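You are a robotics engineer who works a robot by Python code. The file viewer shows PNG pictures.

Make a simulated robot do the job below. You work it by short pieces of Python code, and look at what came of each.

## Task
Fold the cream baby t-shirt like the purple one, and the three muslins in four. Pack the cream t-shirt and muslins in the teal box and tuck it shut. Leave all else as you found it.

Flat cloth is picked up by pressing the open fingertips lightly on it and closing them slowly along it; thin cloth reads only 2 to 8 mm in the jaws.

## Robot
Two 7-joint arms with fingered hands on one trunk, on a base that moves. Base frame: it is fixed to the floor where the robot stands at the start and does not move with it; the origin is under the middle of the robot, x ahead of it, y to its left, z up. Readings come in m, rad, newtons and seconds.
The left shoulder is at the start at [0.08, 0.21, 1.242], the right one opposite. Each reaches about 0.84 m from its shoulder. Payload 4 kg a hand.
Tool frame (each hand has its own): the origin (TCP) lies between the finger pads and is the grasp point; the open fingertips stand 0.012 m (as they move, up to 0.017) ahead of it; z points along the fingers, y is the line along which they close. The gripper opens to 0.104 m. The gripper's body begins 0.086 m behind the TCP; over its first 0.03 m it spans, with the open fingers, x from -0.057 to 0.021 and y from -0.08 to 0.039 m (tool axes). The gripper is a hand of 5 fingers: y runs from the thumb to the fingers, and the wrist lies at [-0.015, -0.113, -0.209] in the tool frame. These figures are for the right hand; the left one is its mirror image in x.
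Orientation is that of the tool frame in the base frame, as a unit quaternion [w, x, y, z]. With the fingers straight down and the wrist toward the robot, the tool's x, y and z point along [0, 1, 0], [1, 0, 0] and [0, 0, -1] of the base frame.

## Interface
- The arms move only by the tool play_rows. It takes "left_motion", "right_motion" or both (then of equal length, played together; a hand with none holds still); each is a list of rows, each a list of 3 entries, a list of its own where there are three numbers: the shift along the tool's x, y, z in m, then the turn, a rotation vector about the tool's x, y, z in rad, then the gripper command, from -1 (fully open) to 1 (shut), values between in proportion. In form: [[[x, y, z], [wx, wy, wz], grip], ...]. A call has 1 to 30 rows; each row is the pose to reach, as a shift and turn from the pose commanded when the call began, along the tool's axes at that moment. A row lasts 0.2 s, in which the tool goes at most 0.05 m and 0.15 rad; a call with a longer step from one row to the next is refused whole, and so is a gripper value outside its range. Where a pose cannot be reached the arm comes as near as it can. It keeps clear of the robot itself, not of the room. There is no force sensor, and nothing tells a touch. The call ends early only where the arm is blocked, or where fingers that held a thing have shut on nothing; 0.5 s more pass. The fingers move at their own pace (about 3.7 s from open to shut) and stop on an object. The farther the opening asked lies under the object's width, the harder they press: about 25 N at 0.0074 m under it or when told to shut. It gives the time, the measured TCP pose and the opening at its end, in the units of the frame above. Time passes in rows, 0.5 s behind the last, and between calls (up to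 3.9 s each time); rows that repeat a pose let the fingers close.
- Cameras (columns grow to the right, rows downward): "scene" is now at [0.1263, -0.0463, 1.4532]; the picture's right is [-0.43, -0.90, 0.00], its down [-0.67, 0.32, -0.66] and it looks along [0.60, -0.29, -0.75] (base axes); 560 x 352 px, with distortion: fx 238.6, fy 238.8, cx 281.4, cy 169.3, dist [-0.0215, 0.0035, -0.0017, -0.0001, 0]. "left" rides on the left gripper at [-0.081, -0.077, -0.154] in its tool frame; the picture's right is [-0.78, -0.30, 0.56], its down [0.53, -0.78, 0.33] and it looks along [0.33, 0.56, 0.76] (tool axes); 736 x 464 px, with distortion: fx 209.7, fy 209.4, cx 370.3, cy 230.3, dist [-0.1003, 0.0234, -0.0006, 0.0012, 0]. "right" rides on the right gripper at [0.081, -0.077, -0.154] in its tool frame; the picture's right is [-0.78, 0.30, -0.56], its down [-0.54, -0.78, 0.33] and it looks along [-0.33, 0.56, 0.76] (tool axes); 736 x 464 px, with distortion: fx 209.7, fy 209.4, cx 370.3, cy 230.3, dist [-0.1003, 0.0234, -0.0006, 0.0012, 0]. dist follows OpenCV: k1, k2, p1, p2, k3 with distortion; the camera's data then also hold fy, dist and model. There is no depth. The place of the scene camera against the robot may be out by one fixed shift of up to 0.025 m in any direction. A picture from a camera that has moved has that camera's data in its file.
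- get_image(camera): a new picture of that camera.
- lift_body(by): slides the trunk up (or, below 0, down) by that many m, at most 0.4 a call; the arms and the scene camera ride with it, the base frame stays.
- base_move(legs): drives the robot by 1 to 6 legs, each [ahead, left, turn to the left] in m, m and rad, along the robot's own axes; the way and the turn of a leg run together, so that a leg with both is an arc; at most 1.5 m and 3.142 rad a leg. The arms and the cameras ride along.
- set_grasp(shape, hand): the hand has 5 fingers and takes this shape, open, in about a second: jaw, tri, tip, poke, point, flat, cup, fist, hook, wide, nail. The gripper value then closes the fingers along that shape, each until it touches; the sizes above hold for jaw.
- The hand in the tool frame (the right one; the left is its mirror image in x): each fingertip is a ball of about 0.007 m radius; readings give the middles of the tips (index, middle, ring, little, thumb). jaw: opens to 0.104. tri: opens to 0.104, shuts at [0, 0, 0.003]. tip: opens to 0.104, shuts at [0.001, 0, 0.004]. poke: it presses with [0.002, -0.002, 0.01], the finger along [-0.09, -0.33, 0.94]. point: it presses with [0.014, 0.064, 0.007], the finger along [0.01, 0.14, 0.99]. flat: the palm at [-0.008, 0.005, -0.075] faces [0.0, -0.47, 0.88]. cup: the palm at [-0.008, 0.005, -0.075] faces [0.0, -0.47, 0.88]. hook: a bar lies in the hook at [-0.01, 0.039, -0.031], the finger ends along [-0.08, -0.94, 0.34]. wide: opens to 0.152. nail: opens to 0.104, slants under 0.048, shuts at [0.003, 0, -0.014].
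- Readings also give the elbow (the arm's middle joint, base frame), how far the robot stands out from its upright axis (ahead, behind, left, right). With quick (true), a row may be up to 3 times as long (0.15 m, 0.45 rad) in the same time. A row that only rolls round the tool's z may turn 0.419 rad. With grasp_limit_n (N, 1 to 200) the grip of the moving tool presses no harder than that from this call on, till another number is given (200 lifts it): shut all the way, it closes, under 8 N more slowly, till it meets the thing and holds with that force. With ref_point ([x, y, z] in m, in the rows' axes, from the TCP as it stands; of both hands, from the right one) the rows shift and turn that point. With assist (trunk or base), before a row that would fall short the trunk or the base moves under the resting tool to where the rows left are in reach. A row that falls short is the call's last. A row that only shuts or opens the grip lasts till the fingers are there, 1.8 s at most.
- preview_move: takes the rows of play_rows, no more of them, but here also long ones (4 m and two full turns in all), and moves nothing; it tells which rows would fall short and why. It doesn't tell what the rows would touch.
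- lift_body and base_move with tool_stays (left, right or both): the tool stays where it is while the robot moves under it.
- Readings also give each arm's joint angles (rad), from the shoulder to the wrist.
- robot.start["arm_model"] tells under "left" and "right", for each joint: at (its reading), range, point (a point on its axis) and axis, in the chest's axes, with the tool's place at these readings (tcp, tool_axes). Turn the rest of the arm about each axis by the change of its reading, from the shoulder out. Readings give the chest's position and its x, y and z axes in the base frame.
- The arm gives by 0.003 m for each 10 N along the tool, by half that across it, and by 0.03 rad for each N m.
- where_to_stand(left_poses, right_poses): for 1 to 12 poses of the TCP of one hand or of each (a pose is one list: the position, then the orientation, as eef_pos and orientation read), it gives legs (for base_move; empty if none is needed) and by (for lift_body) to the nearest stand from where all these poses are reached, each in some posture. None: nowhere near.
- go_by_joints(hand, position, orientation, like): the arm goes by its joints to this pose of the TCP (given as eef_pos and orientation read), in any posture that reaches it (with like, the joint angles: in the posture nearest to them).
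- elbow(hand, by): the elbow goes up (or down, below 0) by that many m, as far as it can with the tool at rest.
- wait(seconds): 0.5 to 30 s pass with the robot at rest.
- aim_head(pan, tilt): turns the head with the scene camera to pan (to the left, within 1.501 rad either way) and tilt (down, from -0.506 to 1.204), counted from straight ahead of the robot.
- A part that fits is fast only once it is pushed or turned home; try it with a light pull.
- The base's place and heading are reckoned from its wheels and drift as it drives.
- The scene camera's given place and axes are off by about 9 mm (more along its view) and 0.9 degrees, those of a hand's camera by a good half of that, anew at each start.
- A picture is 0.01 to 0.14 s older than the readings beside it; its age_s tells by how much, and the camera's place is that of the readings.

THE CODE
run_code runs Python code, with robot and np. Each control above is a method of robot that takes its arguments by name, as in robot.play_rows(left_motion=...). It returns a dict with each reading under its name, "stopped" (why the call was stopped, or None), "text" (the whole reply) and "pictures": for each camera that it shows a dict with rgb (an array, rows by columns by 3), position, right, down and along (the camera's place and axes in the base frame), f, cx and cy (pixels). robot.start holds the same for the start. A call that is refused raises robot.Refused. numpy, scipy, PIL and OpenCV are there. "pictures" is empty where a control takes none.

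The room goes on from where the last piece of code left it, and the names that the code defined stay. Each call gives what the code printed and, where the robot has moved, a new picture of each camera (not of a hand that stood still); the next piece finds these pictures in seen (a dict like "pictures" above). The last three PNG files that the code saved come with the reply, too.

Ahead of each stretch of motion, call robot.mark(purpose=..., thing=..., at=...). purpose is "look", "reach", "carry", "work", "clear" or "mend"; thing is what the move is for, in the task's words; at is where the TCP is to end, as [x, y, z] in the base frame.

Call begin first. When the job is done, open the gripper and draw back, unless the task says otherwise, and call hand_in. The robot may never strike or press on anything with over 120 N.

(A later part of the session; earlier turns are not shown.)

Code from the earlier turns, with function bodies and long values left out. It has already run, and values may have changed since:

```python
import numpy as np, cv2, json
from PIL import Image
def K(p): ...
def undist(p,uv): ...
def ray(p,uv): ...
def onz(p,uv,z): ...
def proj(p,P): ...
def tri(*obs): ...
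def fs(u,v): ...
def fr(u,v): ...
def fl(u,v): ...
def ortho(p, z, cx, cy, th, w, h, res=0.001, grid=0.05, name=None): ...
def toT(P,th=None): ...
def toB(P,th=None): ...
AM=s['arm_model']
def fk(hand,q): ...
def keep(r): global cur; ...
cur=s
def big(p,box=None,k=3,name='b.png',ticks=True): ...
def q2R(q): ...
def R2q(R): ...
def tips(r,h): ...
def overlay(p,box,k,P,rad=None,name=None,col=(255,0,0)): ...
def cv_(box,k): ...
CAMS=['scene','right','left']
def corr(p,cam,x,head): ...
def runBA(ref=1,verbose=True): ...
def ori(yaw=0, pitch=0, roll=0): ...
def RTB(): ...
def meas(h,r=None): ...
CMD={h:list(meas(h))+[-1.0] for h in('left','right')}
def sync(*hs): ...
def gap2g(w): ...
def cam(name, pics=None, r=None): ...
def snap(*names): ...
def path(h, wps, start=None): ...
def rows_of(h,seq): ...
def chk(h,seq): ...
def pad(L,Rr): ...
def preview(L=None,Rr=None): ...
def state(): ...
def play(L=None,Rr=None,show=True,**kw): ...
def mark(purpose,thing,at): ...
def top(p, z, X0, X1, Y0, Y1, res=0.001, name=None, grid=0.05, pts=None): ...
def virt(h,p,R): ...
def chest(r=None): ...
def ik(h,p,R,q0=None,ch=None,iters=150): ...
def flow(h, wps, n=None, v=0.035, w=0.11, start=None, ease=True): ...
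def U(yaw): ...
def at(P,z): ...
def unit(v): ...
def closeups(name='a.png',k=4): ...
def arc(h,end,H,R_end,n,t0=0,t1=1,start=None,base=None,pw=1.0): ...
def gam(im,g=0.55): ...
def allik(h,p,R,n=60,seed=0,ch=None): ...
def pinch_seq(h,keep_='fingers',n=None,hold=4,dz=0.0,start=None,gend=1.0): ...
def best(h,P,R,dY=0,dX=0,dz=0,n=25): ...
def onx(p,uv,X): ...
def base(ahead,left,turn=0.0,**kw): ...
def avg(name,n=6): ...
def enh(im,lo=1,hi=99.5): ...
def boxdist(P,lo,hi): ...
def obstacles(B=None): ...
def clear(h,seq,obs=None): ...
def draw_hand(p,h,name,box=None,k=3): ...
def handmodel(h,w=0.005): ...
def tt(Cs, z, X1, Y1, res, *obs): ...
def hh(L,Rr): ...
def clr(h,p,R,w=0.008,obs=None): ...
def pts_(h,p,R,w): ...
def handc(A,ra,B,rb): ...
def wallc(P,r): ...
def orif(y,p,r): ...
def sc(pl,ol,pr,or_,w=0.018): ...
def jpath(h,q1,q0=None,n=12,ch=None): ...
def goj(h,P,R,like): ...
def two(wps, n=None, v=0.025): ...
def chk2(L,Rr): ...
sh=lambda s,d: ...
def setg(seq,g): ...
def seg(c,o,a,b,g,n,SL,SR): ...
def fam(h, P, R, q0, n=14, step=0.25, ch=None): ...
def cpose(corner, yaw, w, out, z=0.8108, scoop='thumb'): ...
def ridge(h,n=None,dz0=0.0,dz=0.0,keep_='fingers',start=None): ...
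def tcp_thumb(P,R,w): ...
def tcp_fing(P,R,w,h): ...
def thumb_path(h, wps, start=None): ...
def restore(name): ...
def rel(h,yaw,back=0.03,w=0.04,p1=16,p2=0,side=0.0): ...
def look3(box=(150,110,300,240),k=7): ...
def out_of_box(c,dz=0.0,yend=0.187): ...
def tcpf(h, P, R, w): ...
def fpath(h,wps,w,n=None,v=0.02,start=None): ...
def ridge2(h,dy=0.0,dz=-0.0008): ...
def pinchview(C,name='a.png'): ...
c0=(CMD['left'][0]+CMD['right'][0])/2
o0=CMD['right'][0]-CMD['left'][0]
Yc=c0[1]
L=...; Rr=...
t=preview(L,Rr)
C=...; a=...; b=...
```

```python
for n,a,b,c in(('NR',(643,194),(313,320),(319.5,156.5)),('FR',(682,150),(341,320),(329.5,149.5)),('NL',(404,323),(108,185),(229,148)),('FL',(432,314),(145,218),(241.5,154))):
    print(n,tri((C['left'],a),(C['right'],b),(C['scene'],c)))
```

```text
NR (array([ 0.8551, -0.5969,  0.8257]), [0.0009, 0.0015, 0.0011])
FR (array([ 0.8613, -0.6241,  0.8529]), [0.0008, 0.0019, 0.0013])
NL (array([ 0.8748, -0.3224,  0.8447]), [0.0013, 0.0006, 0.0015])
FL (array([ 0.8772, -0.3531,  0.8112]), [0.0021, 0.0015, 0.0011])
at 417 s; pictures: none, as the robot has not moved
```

```python
S=avg('scene',4);top(S,0.801,0.52,0.72,-0.72,-0.2,0.0005,grid=0.02,name='a.png')
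cp,cR=chest()
for dx in(-0.10,-0.12,-0.14):
    ch=(cp+[dx,0,0],cR);print(dx)
    for h,Y,s in(('left',-0.335,1),('right',-0.59,-1)):
        q=np.array(cur[h+'_joint angles'])
        for X,z,pt in((0.575,0.87,0),(0.70,0.826,-10),(0.63,0.80,25),(0.85,0.95,0),(0.86,0.825,0),(0.70,0.82,25)):
            q,e,pts=ik(h,[X,Y,z],ori(0,pt),q,ch);rg=np.array(AM[h]['range']);print(' ',h,X,z,pt,round(e,4),q.round(2),round(float(np.min(np.minimum(q-rg[:,0],rg[:,1]-q))),2))
```

```text
-0.1
  left 0.575 0.87 0 0.0 [ 1.38  0.73 -2.18  2.21  0.02 -1.38  1.05] 0.36
  left 0.7 0.826 -10 0.0 [ 0.84  0.71 -1.51  1.64  0.39 -1.31  0.77] 0.69
  left 0.63 0.8 25 0.0001 [ 1.42  0.73 -2.55  1.84 -0.79 -1.02  1.69] 0.02
  left 0.85 0.95 0 0.0001 [ 0.55  1.2  -1.37  1.32  0.71 -1.18  0.8 ] 0.82
  left 0.86 0.825 0 0.0 [ 0.48  1.02 -1.47  1.07  0.57 -0.89  0.82] 1.03
  left 0.7 0.82 25 0.0 [ 1.39  0.58 -2.21  1.76 -0.6  -0.84  1.35] 0.36
  right 0.575 0.87 0 0.0001 [ 0.96  0.95 -2.12  2.17  0.13 -1.44  1.45] 0.4
  right 0.7 0.826 -10 0.0 [ 0.68  1.02 -1.76  1.6   0.58 -1.19  1.12] 0.81
  right 0.63 0.8 25 0.0 [ 1.11  0.74 -2.47  1.8  -0.7  -1.19  1.78] 0.1
  right 0.85 0.95 0 0.0 [ 0.45  1.26 -1.44  1.28  0.75 -1.16  0.89] 0.85
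  right 0.86 0.825 0 0.0 [ 0.38  1.07 -1.54  1.02  0.6  -0.88  0.92] 0.99
  right 0.7 0.82 25 0.0001 [ 1.08  0.66 -2.15  1.72 -0.57 -1.01  1.52] 0.42
-0.12
  left 0.575 0.87 0 0.0 [ 1.32  0.71 -2.08  2.16  0.07 -1.37  1.01] 0.41
  left 0.7 0.826 -10 0.0 [ 0.77  0.76 -1.47  1.56  0.43 -1.29  0.76] 0.72
  left 0.63 0.8 25 0.0 [ 1.7   0.56 -2.53  1.8  -0.8  -0.81  1.43] 0.04
  left 0.85 0.95 0 0.0 [ 0.43  1.05 -1.07  1.22  0.54 -1.25  0.6 ] 0.75
  left 0.86 0.825 0 0.0 [ 0.37  0.9  -1.13  0.96  0.44 -0.93  0.61] 0.92
  left 0.7 0.82 25 0.0 [ 1.66  0.32 -2.17  1.71 -0.54 -0.67  0.95] 0.21
  right 0.575 0.87 0 0.0 [ 0.93  0.96 -2.05  2.12  0.18 -1.41  1.41] 0.45
  right 0.7 0.826 -10 0.0 [ 0.64  1.04 -1.72  1.53  0.62 -1.17  1.08] 0.84
  right 0.63 0.8 25 0.0 [ 1.09  0.73 -2.39  1.77 -0.67 -1.14  1.74] 0.18
  right 0.85 0.95 0 0.0 [ 0.41  1.28 -1.43  1.18  0.78 -1.12  0.85] 0.88
  right 0.86 0.825 0 0.0 [ 0.31  1.09 -1.52  0.91  0.66 -0.84  0.87] 0.87
  right 0.7 0.82 25 0.0 [ 1.01  0.67 -2.06  1.67 -0.53 -0.97  1.5 ] 0.5
-0.14
  left 0.575 0.87 0 0.0 [ 1.25  0.7  -1.98  2.1   0.11 -1.36  0.97] 0.47
  left 0.7 0.826 -10 0.0 [ 0.71  0.8  -1.43  1.48  0.47 -1.26  0.75] 0.75
  left 0.63 0.8 25 0.0 [ 1.66  0.52 -2.43  1.76 -0.74 -0.78  1.36] 0.14
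  left 0.85 0.95 0 0.0001 [ 0.39  1.1  -1.07  1.11  0.57 -1.2   0.58] 0.8
  left 0.86 0.825 0 0.0001 [ 0.31  0.96 -1.12  0.83  0.5  -0.88  0.58] 0.8
  left 0.7 0.82 25 0.0001 [ 1.57  0.24 -2.    1.65 -0.48 -0.63  0.81] 0.29
  right 0.575 0.87 0 0.0 [ 0.9   0.97 -1.99  2.06  0.22 -1.38  1.37] 0.51
  right 0.7 0.826 -10 0.0 [ 0.59  1.05 -1.69  1.45  0.66 -1.14  1.04] 0.87
  right 0.63 0.8 25 0.0 [ 1.06  0.72 -2.31  1.73 -0.64 -1.09  1.71] 0.26
  right 0.85 0.95 0 0.0 [ 0.36  1.3  -1.43  1.07  0.82 -1.08  0.8 ] 0.86
  right 0.86 0.825 0 0.0 [ 0.25  1.12 -1.49  0.78  0.73 -0.79  0.8 ] 0.74
  right 0.7 0.82 25 0.0 [ 0.94  0.68 -1.98  1.62 -0.49 -0.95  1.49] 0.58
at 417 s; pictures: a.png
```

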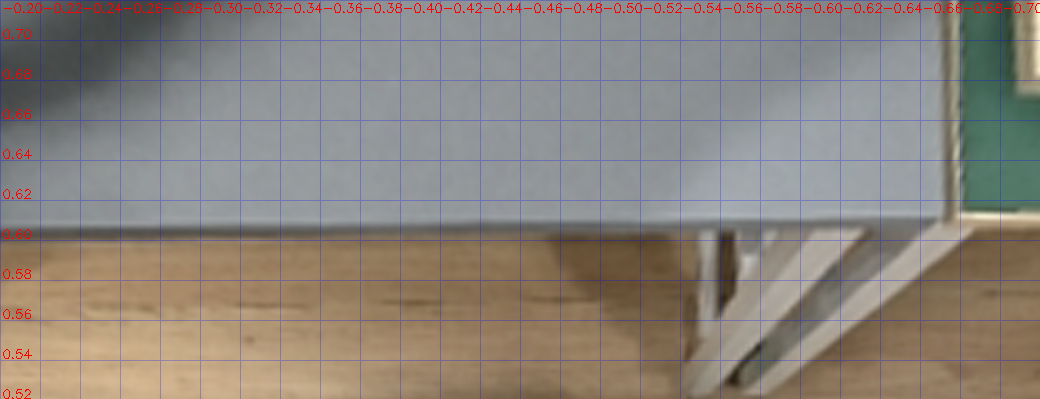

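```python
mark('mend','green muslin: skewed fold, lay its edges over the table edge',(0.70,-0.45,0.83))
base(-0.125,0.02)
S=avg('scene',4);top(S,0.801,0.52,0.72,-0.72,-0.2,0.0005,grid=0.02,name='a.png')
c0=(CMD['left'][0]+CMD['right'][0])/2;Yc=c0[1];print(c0)
def oo(dx,dz,Lr=0.2175): return [dx,-np.sqrt(Lr**2-dx**2-dz**2),dz]
wps=[((0.66,Yc,0.975),oo(-0.004,0.022),(-5,6),(3,6)),((0.58,Yc,0.96),oo(0,0.022),(-4,2),(4,2)),((0.572,Yc,0.89),oo(0,0.015),(-4,0),(4,0)),((0.60,Yc,0.868),oo(0.012,0.012),(-1,-4),(7,-4)),((0.655,Yc,0.85),oo(0.026,0.006),(3,-9),(11,-9)),((0.70,Yc,0.828),oo(0.035,0),(5,-12),(13,-12))]
L,Rr=two(wps,v=0.02);t=preview(L,Rr);print(hh(L,Rr))
```

```text
left T [ 0.7552 -0.3385  0.956 ] err mm [0. 0. 0.] rot [0. 0. 0.] gap 0.0071 q [0.766, 0.956, -1.443, 1.766, 0.365, -1.175, 0.84] elb [ 0.43 -0.07  1.06]
right T [ 0.7426 -0.5547  0.9726] err mm [0. 0. 0.] rot [0. 0. 0.] gap 0.0003 q [0.637, 1.213, -1.604, 1.794, 0.421, -1.272, 1.23] elb [ 0.48 -0.85  1.13]
t 418.4 chest [ 0.1919 -0.4573  1.238 ]
[-0.0009, -0.4964, -0.397]
[ 0.7489 -0.4466  0.9643]
left max step [0.026 0.05 ] rows 22
right max step [0.027 0.05 ] rows 22
every row is in reach
left fingertips at the last pose, as now bent (base frame): [[0.509, -0.58, 0.824], [0.513, -0.564, 0.824], [0.516, -0.549, 0.827], [0.525, -0.535, 0.839], [0.498, -0.572, 0.828]]
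right fingertips at the last pose, as now bent (base frame): [[0.463, -0.779, 0.823], [0.458, -0.797, 0.824], [0.451, -0.812, 0.828], [0.454, -0.828, 0.839], [0.45, -0.784, 0.827]]
(0.013, 21)
at 420 s; pictures: scene, right, left, a.png
```

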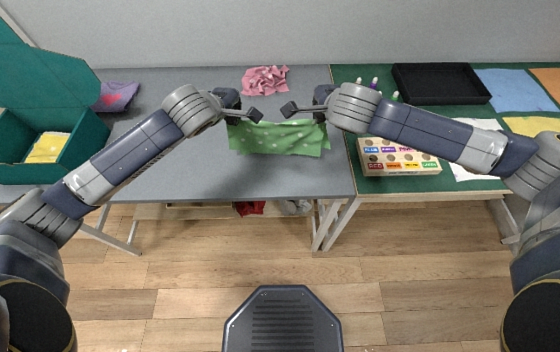

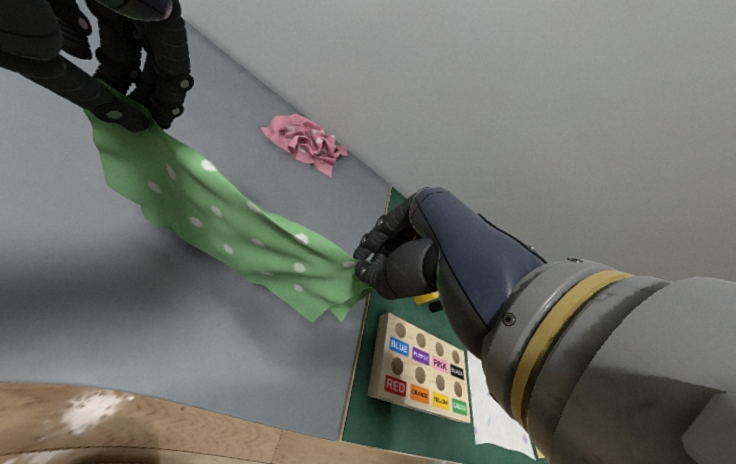

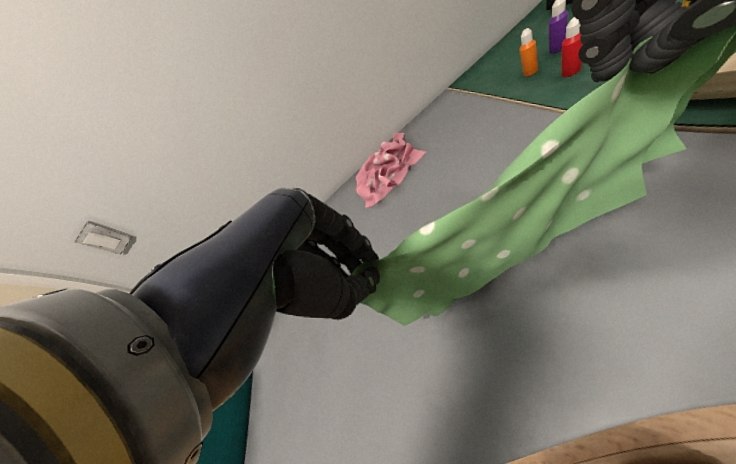

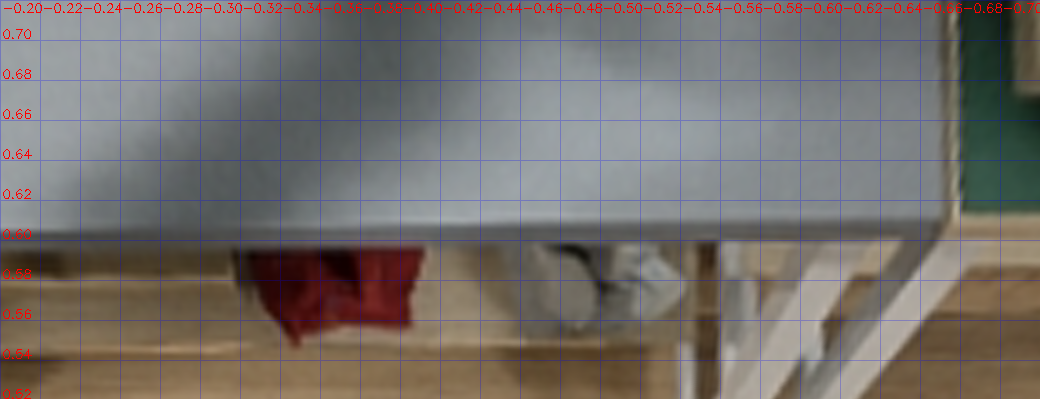

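```python
L,Rr=two(wps[:5]+[((0.68,Yc,0.838),oo(0.032,0.002),(4,-11),(12,-11))],v=0.02)
play(L,Rr);C={n:avg(n,3) for n in CAMS}
a=gam(big(C['left'],(290,20,736,420),2.1,None));b=gam(big(C['right'],(0,20,446,420),2.1,None));Image.fromarray(np.hstack([a,b])).save('a.png');big(C['scene'],(210,140,350,230),8,'b.png');
```

```text
left T [ 0.6642 -0.3387  0.837 ] err mm [0.2 0.3 0. ] rot [-0.004  0.003  0.002] gap 0.0074 q [0.759, 0.775, -1.553, 1.679, 0.401, -1.396, 0.967] elb [ 0.41 -0.09  1.02]
right T [ 0.6958 -0.5547  0.839 ] err mm [-0.2 -0.5  0. ] rot [ 0.     0.001 -0.001] gap 0.0003 q [0.604, 1.152, -1.775, 1.524, 0.787, -1.061, 0.92] elb [ 0.48 -0.84  1.12]
t 424.5 chest [ 0.1923 -0.4574  1.2384]
at 425 s; pictures: scene, right, left, a.png, b.png
```

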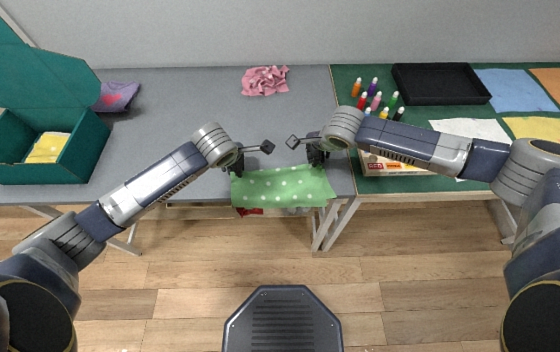

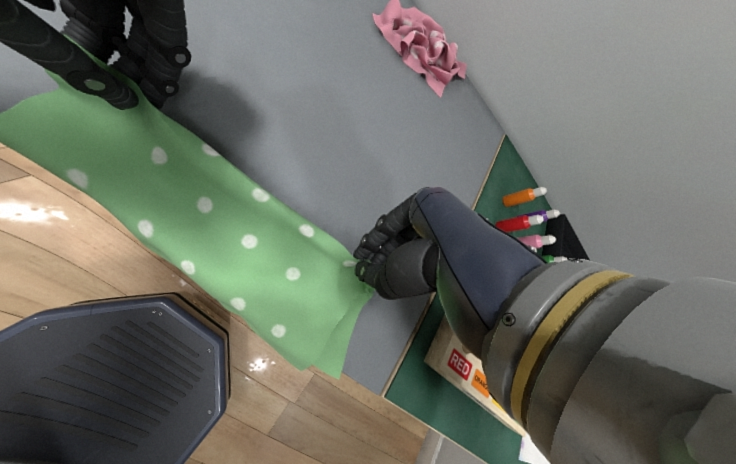

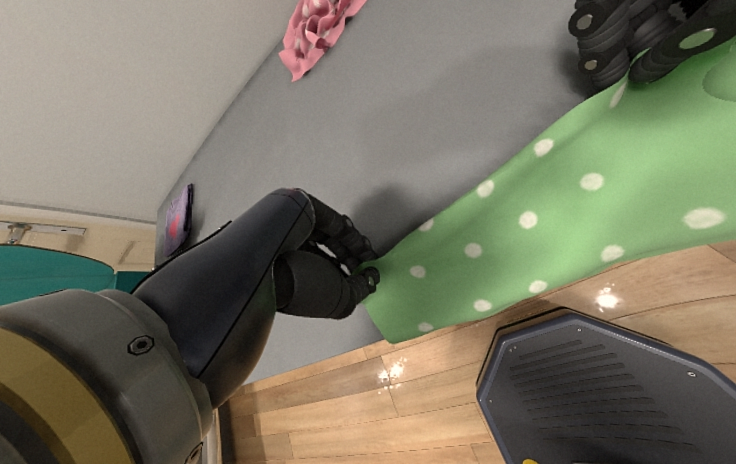

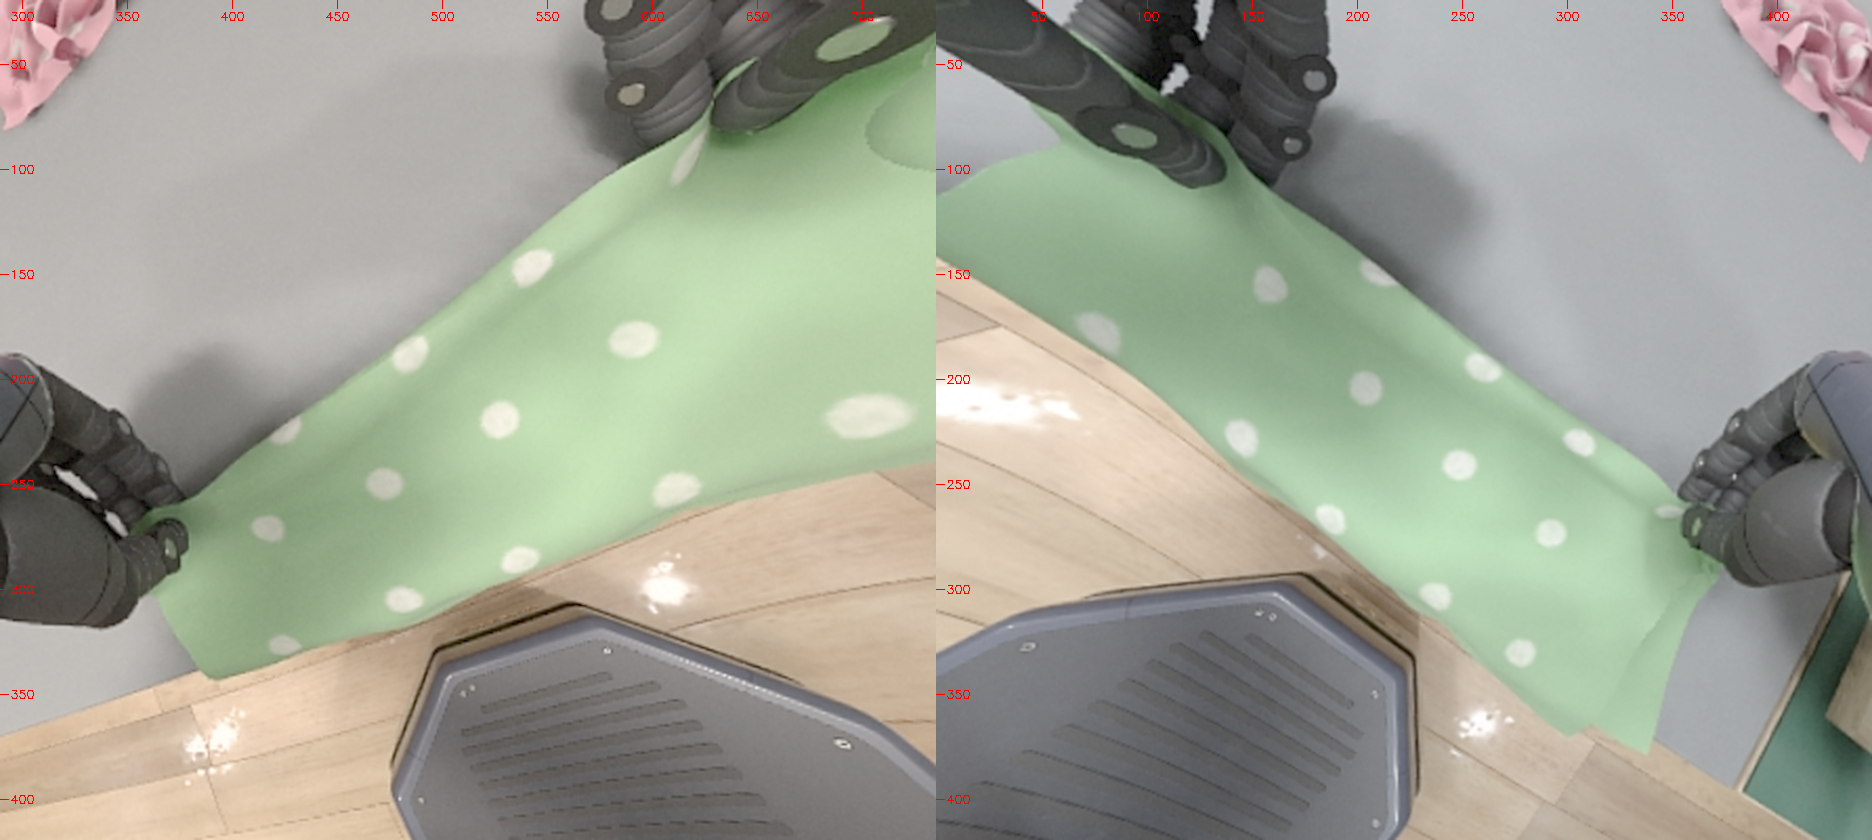

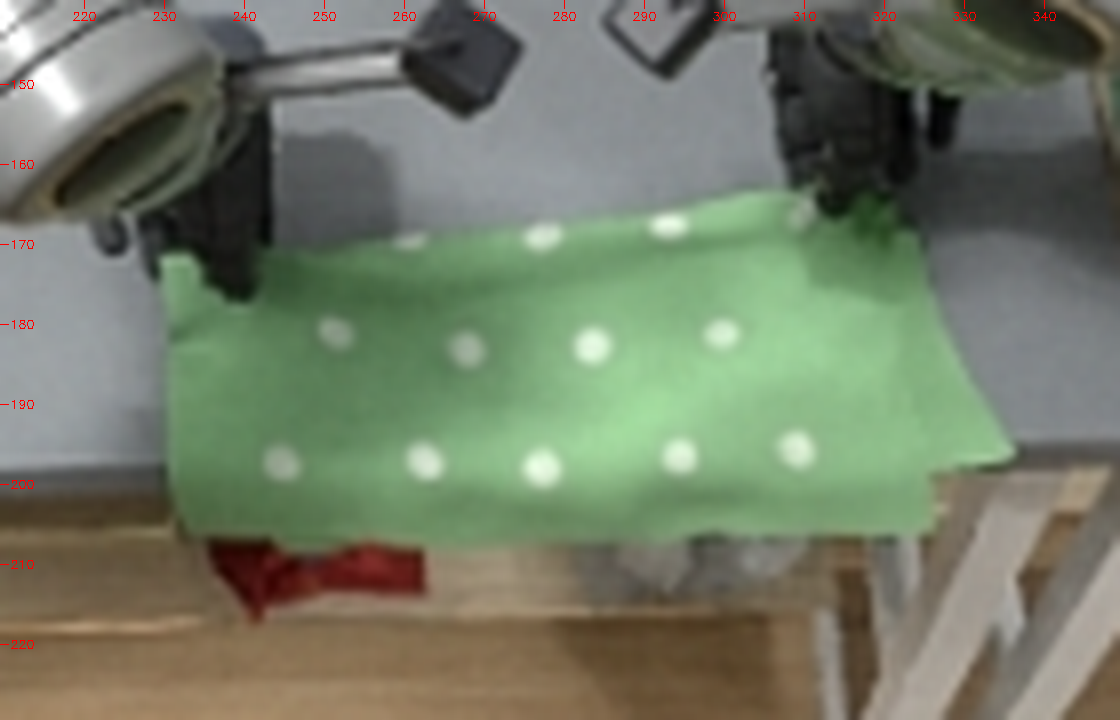

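```python
L,Rr=two([((0.704,Yc,0.824),oo(0.032,0.0),(4,-12),(12,-12))],n=4)
play(L,Rr);C={n:avg(n,4) for n in CAMS}
a=gam(big(C['left'],(340,240,600,400),3.5,None));b=gam(big(C['right'],(130,240,390,400),3.5,None));Image.fromarray(np.hstack([a,b])).save('a.png');big(C['scene'],(220,155,345,215),12,'b.png');
```

```text
left T [ 0.6879 -0.3385  0.8238] err mm [-0.1  0.6 -0.2] rot [-0.001  0.005  0.   ] gap 0.0074 q [0.686, 0.81, -1.51, 1.55, 0.456, -1.337, 0.941] elb [ 0.43 -0.1   1.03]
right T [ 0.7199 -0.5533  0.8244] err mm [-0.1  0.8  0.4] rot [-0.003 -0.     0.   ] gap 0.0 q [0.538, 1.14, -1.745, 1.382, 0.833, -1.018, 0.846] elb [ 0.49 -0.83  1.12]
t 426.5 chest [ 0.1923 -0.4574  1.2382]
at 427 s; pictures: scene, right, left, a.png, b.png
```

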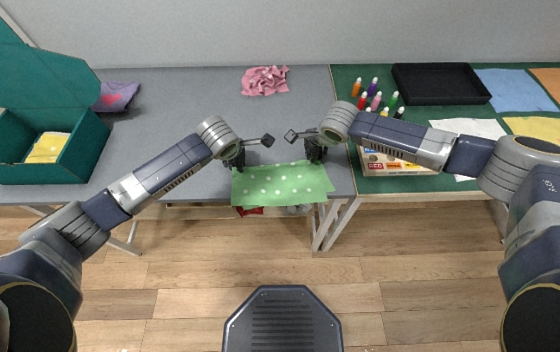

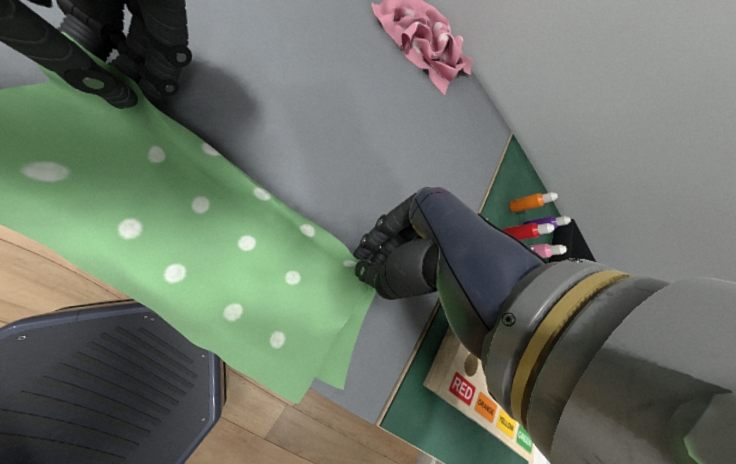

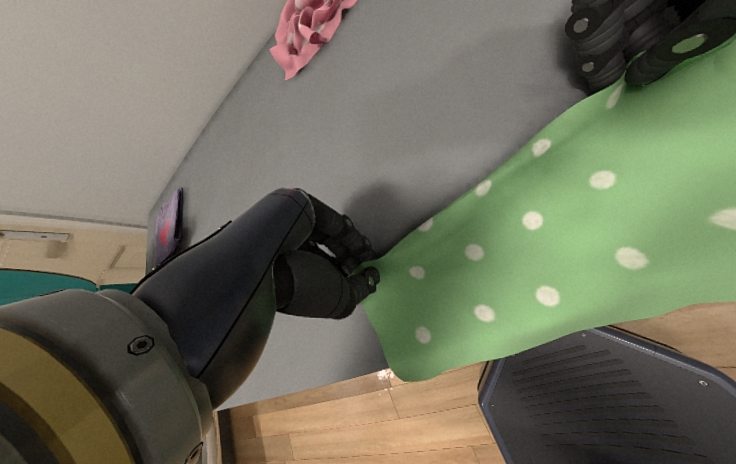

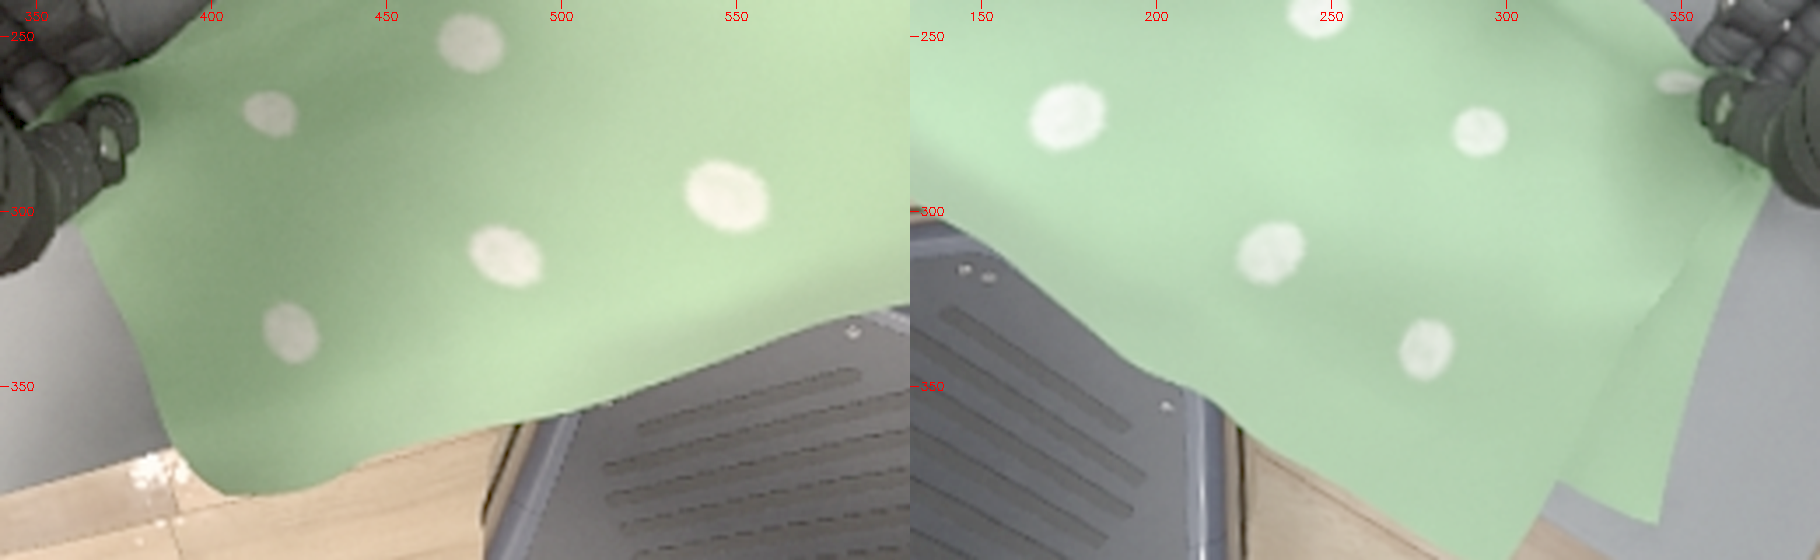

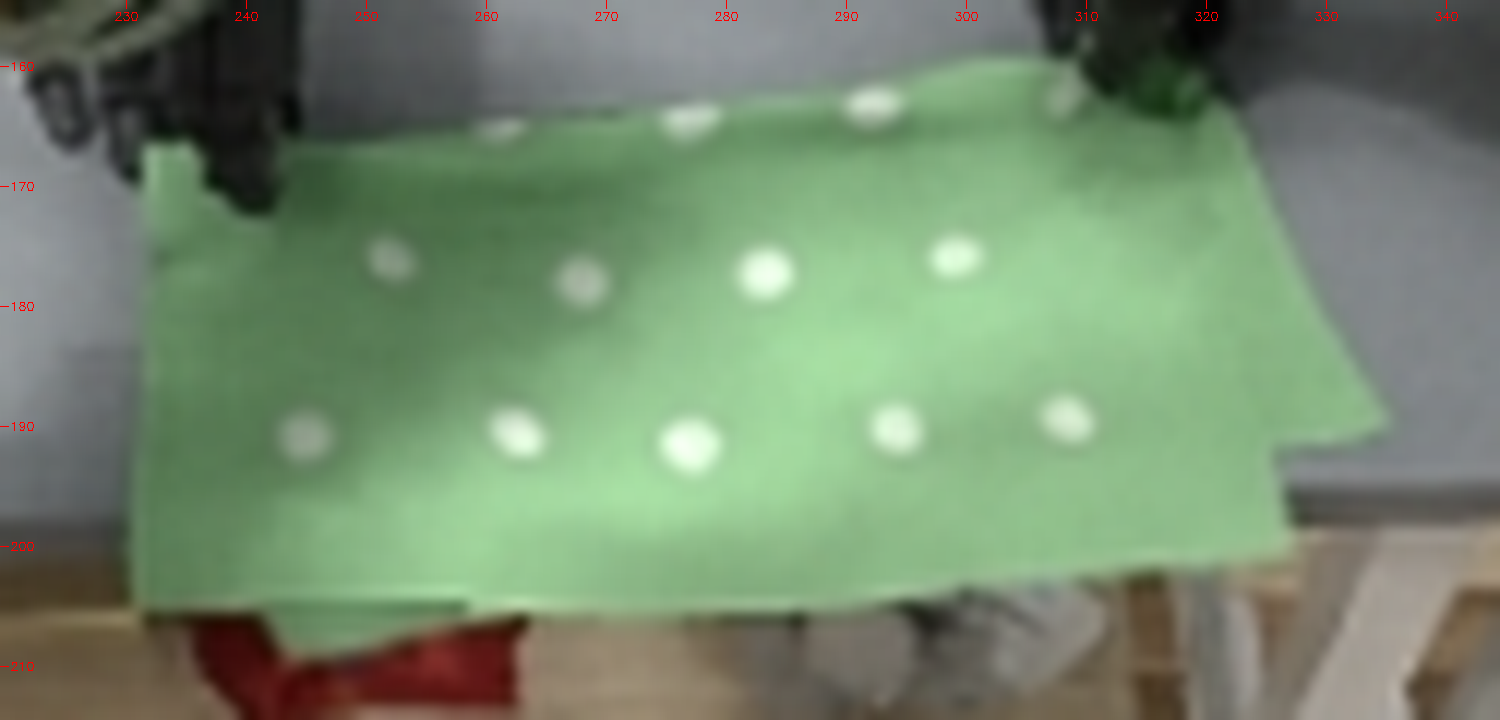

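```python
print('TR',tri((C['scene'],(327,200.3)),(C['right'],(296,404))))
print('BR',tri((C['scene'],(335,189.7)),(C['right'],(344,389))))
for z in(0.80,0.79,0.78,0.77): P=onz(C['scene'],(230.7,205),z);print('TL',P,proj(C['left'],[P]),proj(C['right'],[P]))
print('edge',onz(C['left'],(300,392),0.801),onz(C['left'],(385,368),0.801),onz(C['right'],(330,399),0.801),onz(C['right'],(375,423),0.801),onz(C['scene'],(225,198.3),0.801),onz(C['scene'],(335,195.2),0.801))
a=gam(big(C['left'],(350,330,470,410),7,None));b=gam(big(C['right'],(260,350,380,430),7,None));Image.fromarray(np.hstack([a,b])).save('c.png')
```

```text
TR (array([ 0.5938, -0.588 ,  0.7997]), [0.0002, 0.0002])
BR (array([ 0.6245, -0.6146,  0.8067]), [0.0009, 0.0009])
TL [ 0.5834 -0.3141  0.8   ] [[402.7239 393.9279]] [[-528.982   106.3128]]
TL [ 0.5877 -0.3118  0.79  ] [[402.6598 383.7575]] [[-314.478   129.6607]]
TL [ 0.592  -0.3096  0.78  ] [[402.599  374.6146]] [[-186.4638  143.5957]]
TL [ 0.5963 -0.3074  0.77  ] [[402.54   366.3486]] [[-104.8716  152.285 ]]
edge [ 0.604  -0.1886  0.801 ] [ 0.6073 -0.3072  0.801 ] [ 0.6108 -0.6125  0.801 ] [ 0.6131 -0.6717  0.801 ] [ 0.6039 -0.2959  0.801 ] [ 0.609  -0.6129  0.801 ]
at 427 s; pictures: c.png
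```

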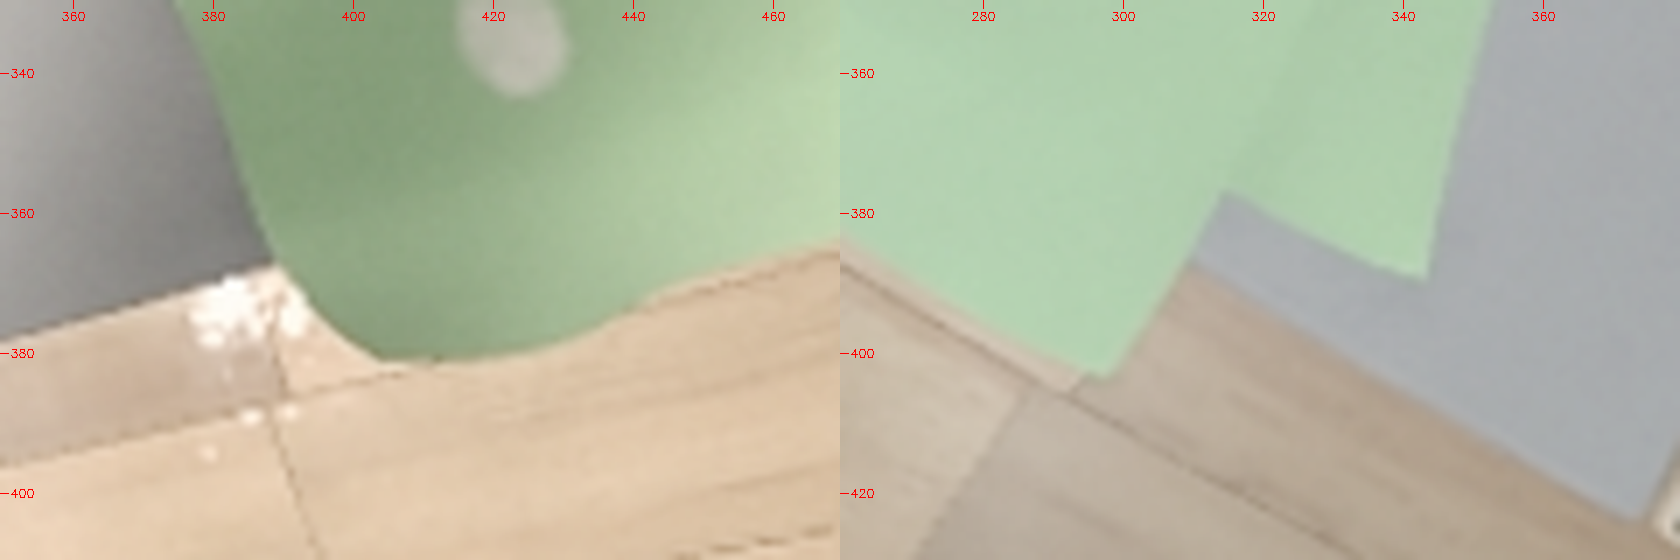

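```python
rg=np.array(AM['left']['range'])
for h,F in(('left',[0.609,-0.3215,0.8085]),('right',[0.613,-0.5765,0.8085])):
    q=np.array(cur[h+'_joint angles'])
    for yw in ((0,-15) if h=='left' else (0,15)):
      for pt in(25,35,45,55):
        R=ori(yw,pt);P=tcpf(h,F,R,0.03);a=allik(h,P,R,n=14)
        q2,e,pts=ik(h,P,R,q)
        print(h,yw,pt,'cont',round(e,3),q2.round(2),'| best',[(round(x[0],2),x[1].round(2).tolist(),x[2][3].round(2).tolist()) for x in a[:1]])
```

```text
left 0 25 cont 0.013 [ 1.03  0.89 -2.55  1.87 -0.66 -1.31  1.94] | best [(0.66, [-0.59, -0.49, 0.07, 1.87, -0.93, -0.57, 1.14], [0.14, -0.16, 0.98])]
left 0 35 cont 0.048 [ 0.9   0.84 -2.55  1.75 -0.84 -1.47  2.04] | best [(0.62, [-0.67, -0.53, 0.07, 1.75, -1.49, -0.58, 1.73], [0.14, -0.14, 0.99])]
left 0 45 cont 0.062 [ 0.88  0.73 -2.55  1.58 -1.05 -1.55  2.1 ] | best [(0.64, [-0.41, -0.51, -0.07, 1.59, -2.16, -0.59, 2.28], [0.12, -0.18, 0.99])]
left 0 55 cont 0.058 [ 0.71  0.64 -2.55  1.35 -1.13 -1.72  2.24] | best [(0.69, [-0.73, -0.46, 0.04, 1.41, 0.95, 0.92, -0.71], [0.16, -0.15, 0.98])]
left -15 25 cont 0.018 [ 1.49  0.87 -2.55  1.87 -0.85 -0.69  1.69] | best [(0.65, [-0.05, -0.5, 0.0, 1.87, 0.57, -0.34, -0.64], [0.11, -0.24, 0.99])]
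left -15 35 cont 0.052 [ 1.72  0.72 -2.55  1.76 -1.34 -0.5   1.9 ] | best [(0.61, [-0.14, -0.55, 0.06, 1.76, -1.29, 0.17, 1.26], [0.1, -0.22, 0.99])]
left -15 45 cont 0.067 [ 1.75  0.66 -2.55  1.6  -1.71 -0.57  2.19] | best [(0.62, [0.06, -0.53, -0.01, 1.6, -0.72, 0.46, 0.62], [0.1, -0.26, 0.99])]
left -15 55 cont 0.069 [ 1.81  0.55 -2.55  1.36 -2.23 -0.71  2.66] | best [(0.66, [-0.31, -0.49, 0.12, 1.42, -0.08, 0.68, 0.12], [0.12, -0.2, 0.98])]
right 0 25 cont 0.0 [ 1.19  0.74 -2.53  1.84 -0.74 -1.19  1.77] | best [(0.71, [-0.6, -0.44, 0.03, 1.84, -0.93, -0.62, 1.14], [0.15, -0.75, 0.98])]
right 0 35 cont 0.023 [ 1.11  0.68 -2.55  1.72 -0.96 -1.29  1.92] | best [(0.68, [-0.67, -0.47, 0.02, 1.72, -1.47, -0.6, 1.68], [0.15, -0.76, 0.98])]
right 0 45 cont 0.041 [ 0.91  0.66 -2.55  1.56 -1.1  -1.5   2.09] | best [(0.69, [-0.81, -0.46, 0.06, 1.57, -1.84, -0.77, 2.1], [0.16, -0.78, 0.98])]
right 0 55 cont 0.038 [ 0.85  0.57 -2.55  1.34 -1.26 -1.6   2.22] | best [(0.74, [-0.69, -0.41, -0.01, 1.39, 0.94, 0.9, -0.73], [0.16, -0.75, 0.97])]
right 15 25 cont 0.002 [ 1.4   0.83 -2.55  1.86 -0.81 -0.76  1.67] | best [(0.68, [-0.29, -0.47, 0.06, 1.86, 0.16, -0.3, -0.15], [0.12, -0.71, 0.98])]
right 15 35 cont 0.038 [ 1.45  0.76 -2.55  1.74 -1.2  -0.73  1.91] | best [(0.64, [-0.16, -0.51, 0.0, 1.74, -1.32, 0.11, 1.29], [0.11, -0.69, 0.99])]
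right 15 45 cont 0.053 [ 1.26  0.77 -2.55  1.58 -1.4  -0.93  2.19] | best [(0.64, [-0.33, -0.51, 0.07, 1.59, -0.03, 0.35, 0.07], [0.11, -0.72, 0.99])]
right 15 55 cont 0.061 [ 1.58  0.55 -2.55  1.37 -1.96 -0.85  2.44] | best [(0.69, [-0.38, -0.46, 0.09, 1.41, 0.05, 0.66, 0.0], [0.13, -0.72, 0.98])]
at 427 s; pictures: none, as the robot has not moved
```

```python
cp,cR=chest()
def marg(q): return round(float(np.min(np.minimum(q-rg[:,0],rg[:,1]-q))),2)
for dx in(0,-0.05,-0.09):
  for dz in(0,-0.08,-0.16):
    ch=(cp+[dx,0,dz],cR);s=''
    for h,F in(('left',[0.609,-0.3215,0.8085]),('right',[0.613,-0.5765,0.8085])):
        q=np.array(cur[h+'_joint angles'])
        for pt in(20,30,36,45):
            R=ori(0,pt);q,e,pts=ik(h,tcpf(h,F,R,0.03),R,q,ch);s+=' %d:%s'%(pt,marg(q) if e<1e-3 else 'X')
        q2,e,pts=ik(h,[0.86,F[1],0.825],ori(0,0),np.array(cur[h+'_joint angles']),ch);s+=' far:%s |'%(round(q2[3],2) if e<1e-3 else 'X')
    print(dx,dz,s)
```

```text
0 0  20:0.02 30:X 36:X 45:X far:0.92 | 20:0.11 30:X 36:X 45:X far:0.88 |
0 -0.08  20:0.15 30:0.02 36:X 45:X far:1.08 | 20:0.25 30:0.08 36:X 45:X far:1.04 |
0 -0.16  20:0.2 30:0.17 36:0.04 45:X far:1.16 | 20:0.24 30:0.27 36:0.16 45:0.03 far:1.12 |
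-0.05 0  20:0.25 30:0.09 36:0.02 45:X far:0.56 | 20:0.31 30:0.18 36:0.12 45:0.07 far:0.5 |
-0.05 -0.08  20:0.4 30:0.2 36:0.1 45:0.02 far:0.76 | 20:0.43 30:0.27 36:0.19 45:0.1 far:0.71 |
-0.05 -0.16  20:0.34 30:0.35 36:0.29 45:0.14 far:0.85 | 20:0.38 30:0.39 36:0.34 45:0.21 far:0.81 |
-0.09 0  20:0.46 30:0.29 36:0.21 45:0.15 far:X | 20:0.46 30:0.34 36:0.29 45:0.24 far:X |
-0.09 -0.08  20:0.6 30:0.4 36:0.3 45:0.19 far:0.39 | 20:0.56 30:0.42 36:0.34 45:0.26 far:0.31 |
-0.09 -0.16  20:0.46 30:0.46 36:0.48 45:0.32 far:0.52 | 20:0.5 30:0.5 36:0.48 45:0.35 far:0.46 |
at 427 s; pictures: none, as the robot has not moved
```

```python
def rel_away(h,yaw,dx,Yend):
    p,R,g=CMD[h];u=U(yaw);p=p+[dx,0,-0.001]
    a=path(h,[(p,None,None,2),(p+u*0.008,None,gap2g(0.022),3),(p+u*0.014+[0,0,0.003],None,gap2g(0.032),2)])
    return a+flow(h,[(p+u*0.02+[0,0,0.05],ori(yaw,-6),None),(np.array([0.68,Yend,0.94]),ori(0,8),None),(np.array([0.625,Yend,0.965]),ori(0,16),gap2g(0.034))],n=10,start=a[-1])
L=rel_away('left',4,0.009,-0.32);Rr=rel_away('right',12,0.0,-0.58);t=preview(L,Rr);print(hh(L,Rr))
if 'every row is in reach' in t:
    mark('clear','green muslin',L[-1][0]);play(L,Rr)
    mark('reach','green muslin, corners of the top layer',(0.59,-0.32,0.80))
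    base(-0.05,0.005);r=keep(robot.lift_body(by=-0.10));sync();state()
    C={n:avg(n,4) for n in CAMS}
    a=gam(big(C['left'],(300,40,680,340),2.5,None));b=gam(big(C['right'],(60,40,440,340),2.5,None));Image.fromarray(np.hstack([a,b])).save('a.png');big(C['scene'],(200,110,360,200),10,'b.png');
```

```text
left max step [0.024 0.072] rows 17
right max step [0.027 0.08 ] rows 17
every row is in reach
left fingertips at the last pose, as now bent (base frame): [[0.464, -0.542, 0.965], [0.469, -0.526, 0.965], [0.472, -0.51, 0.967], [0.477, -0.495, 0.979], [0.453, -0.533, 0.963]]
right fingertips at the last pose, as now bent (base frame): [[0.37, -0.771, 0.964], [0.361, -0.787, 0.965], [0.349, -0.799, 0.966], [0.343, -0.813, 0.979], [0.356, -0.773, 0.963]]
(0.01, 7)
left T [ 0.625  -0.3193  0.9647] err mm [ 0.   0.7 -0.3] rot [0.    0.001 0.003] gap 0.0341 q [1.129, 0.798, -1.84, 2.262, -0.012, -1.424, 1.058] elb [ 0.35 -0.04  1.03]
right T [ 0.6252 -0.5794  0.9658] err mm [0.2 0.6 0.8] rot [-0.001  0.003  0.004] gap 0.0344 q [0.871, 1.148, -1.904, 2.234, 0.119, -1.463, 1.471] elb [ 0.43 -0.89  1.12]
t 430.5 chest [ 0.1915 -0.4575  1.238 ]
left T [ 0.5739 -0.3135  0.9654] err mm [0. 0. 0.] rot [0. 0. 0.] gap 0.0341 q [1.127, 0.799, -1.836, 2.262, -0.007, -1.424, 1.056] elb [ 0.3  -0.04  1.03]
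right T [ 0.574  -0.5736  0.9662] err mm [0. 0. 0.] rot [0. 0. 0.] gap 0.0344 q [0.871, 1.15, -1.904, 2.232, 0.122, -1.463, 1.471] elb [ 0.38 -0.89  1.12]
t 432.0 chest [ 0.1396 -0.4516  1.238 ]
[-0.0425, -0.4706, -0.396]
left T [ 0.5739 -0.3139  0.8659] err mm [0. 0. 0.] rot [0. 0. 0.] gap 0.0341 q [1.127, 0.798, -1.834, 2.265, -0.007, -1.428, 1.054] elb [ 0.3  -0.04  0.93]
right T [ 0.5744 -0.5737  0.8668] err mm [0. 0. 0.] rot [0. 0. 0.] gap 0.0344 q [0.871, 1.15, -1.901, 2.236, 0.122, -1.464, 1.47] elb [ 0.38 -0.89  1.02]
t 433.8 chest [ 0.1406 -0.4519  1.138 ]
at 434 s; pictures: scene, right, left, a.png, b.png
```

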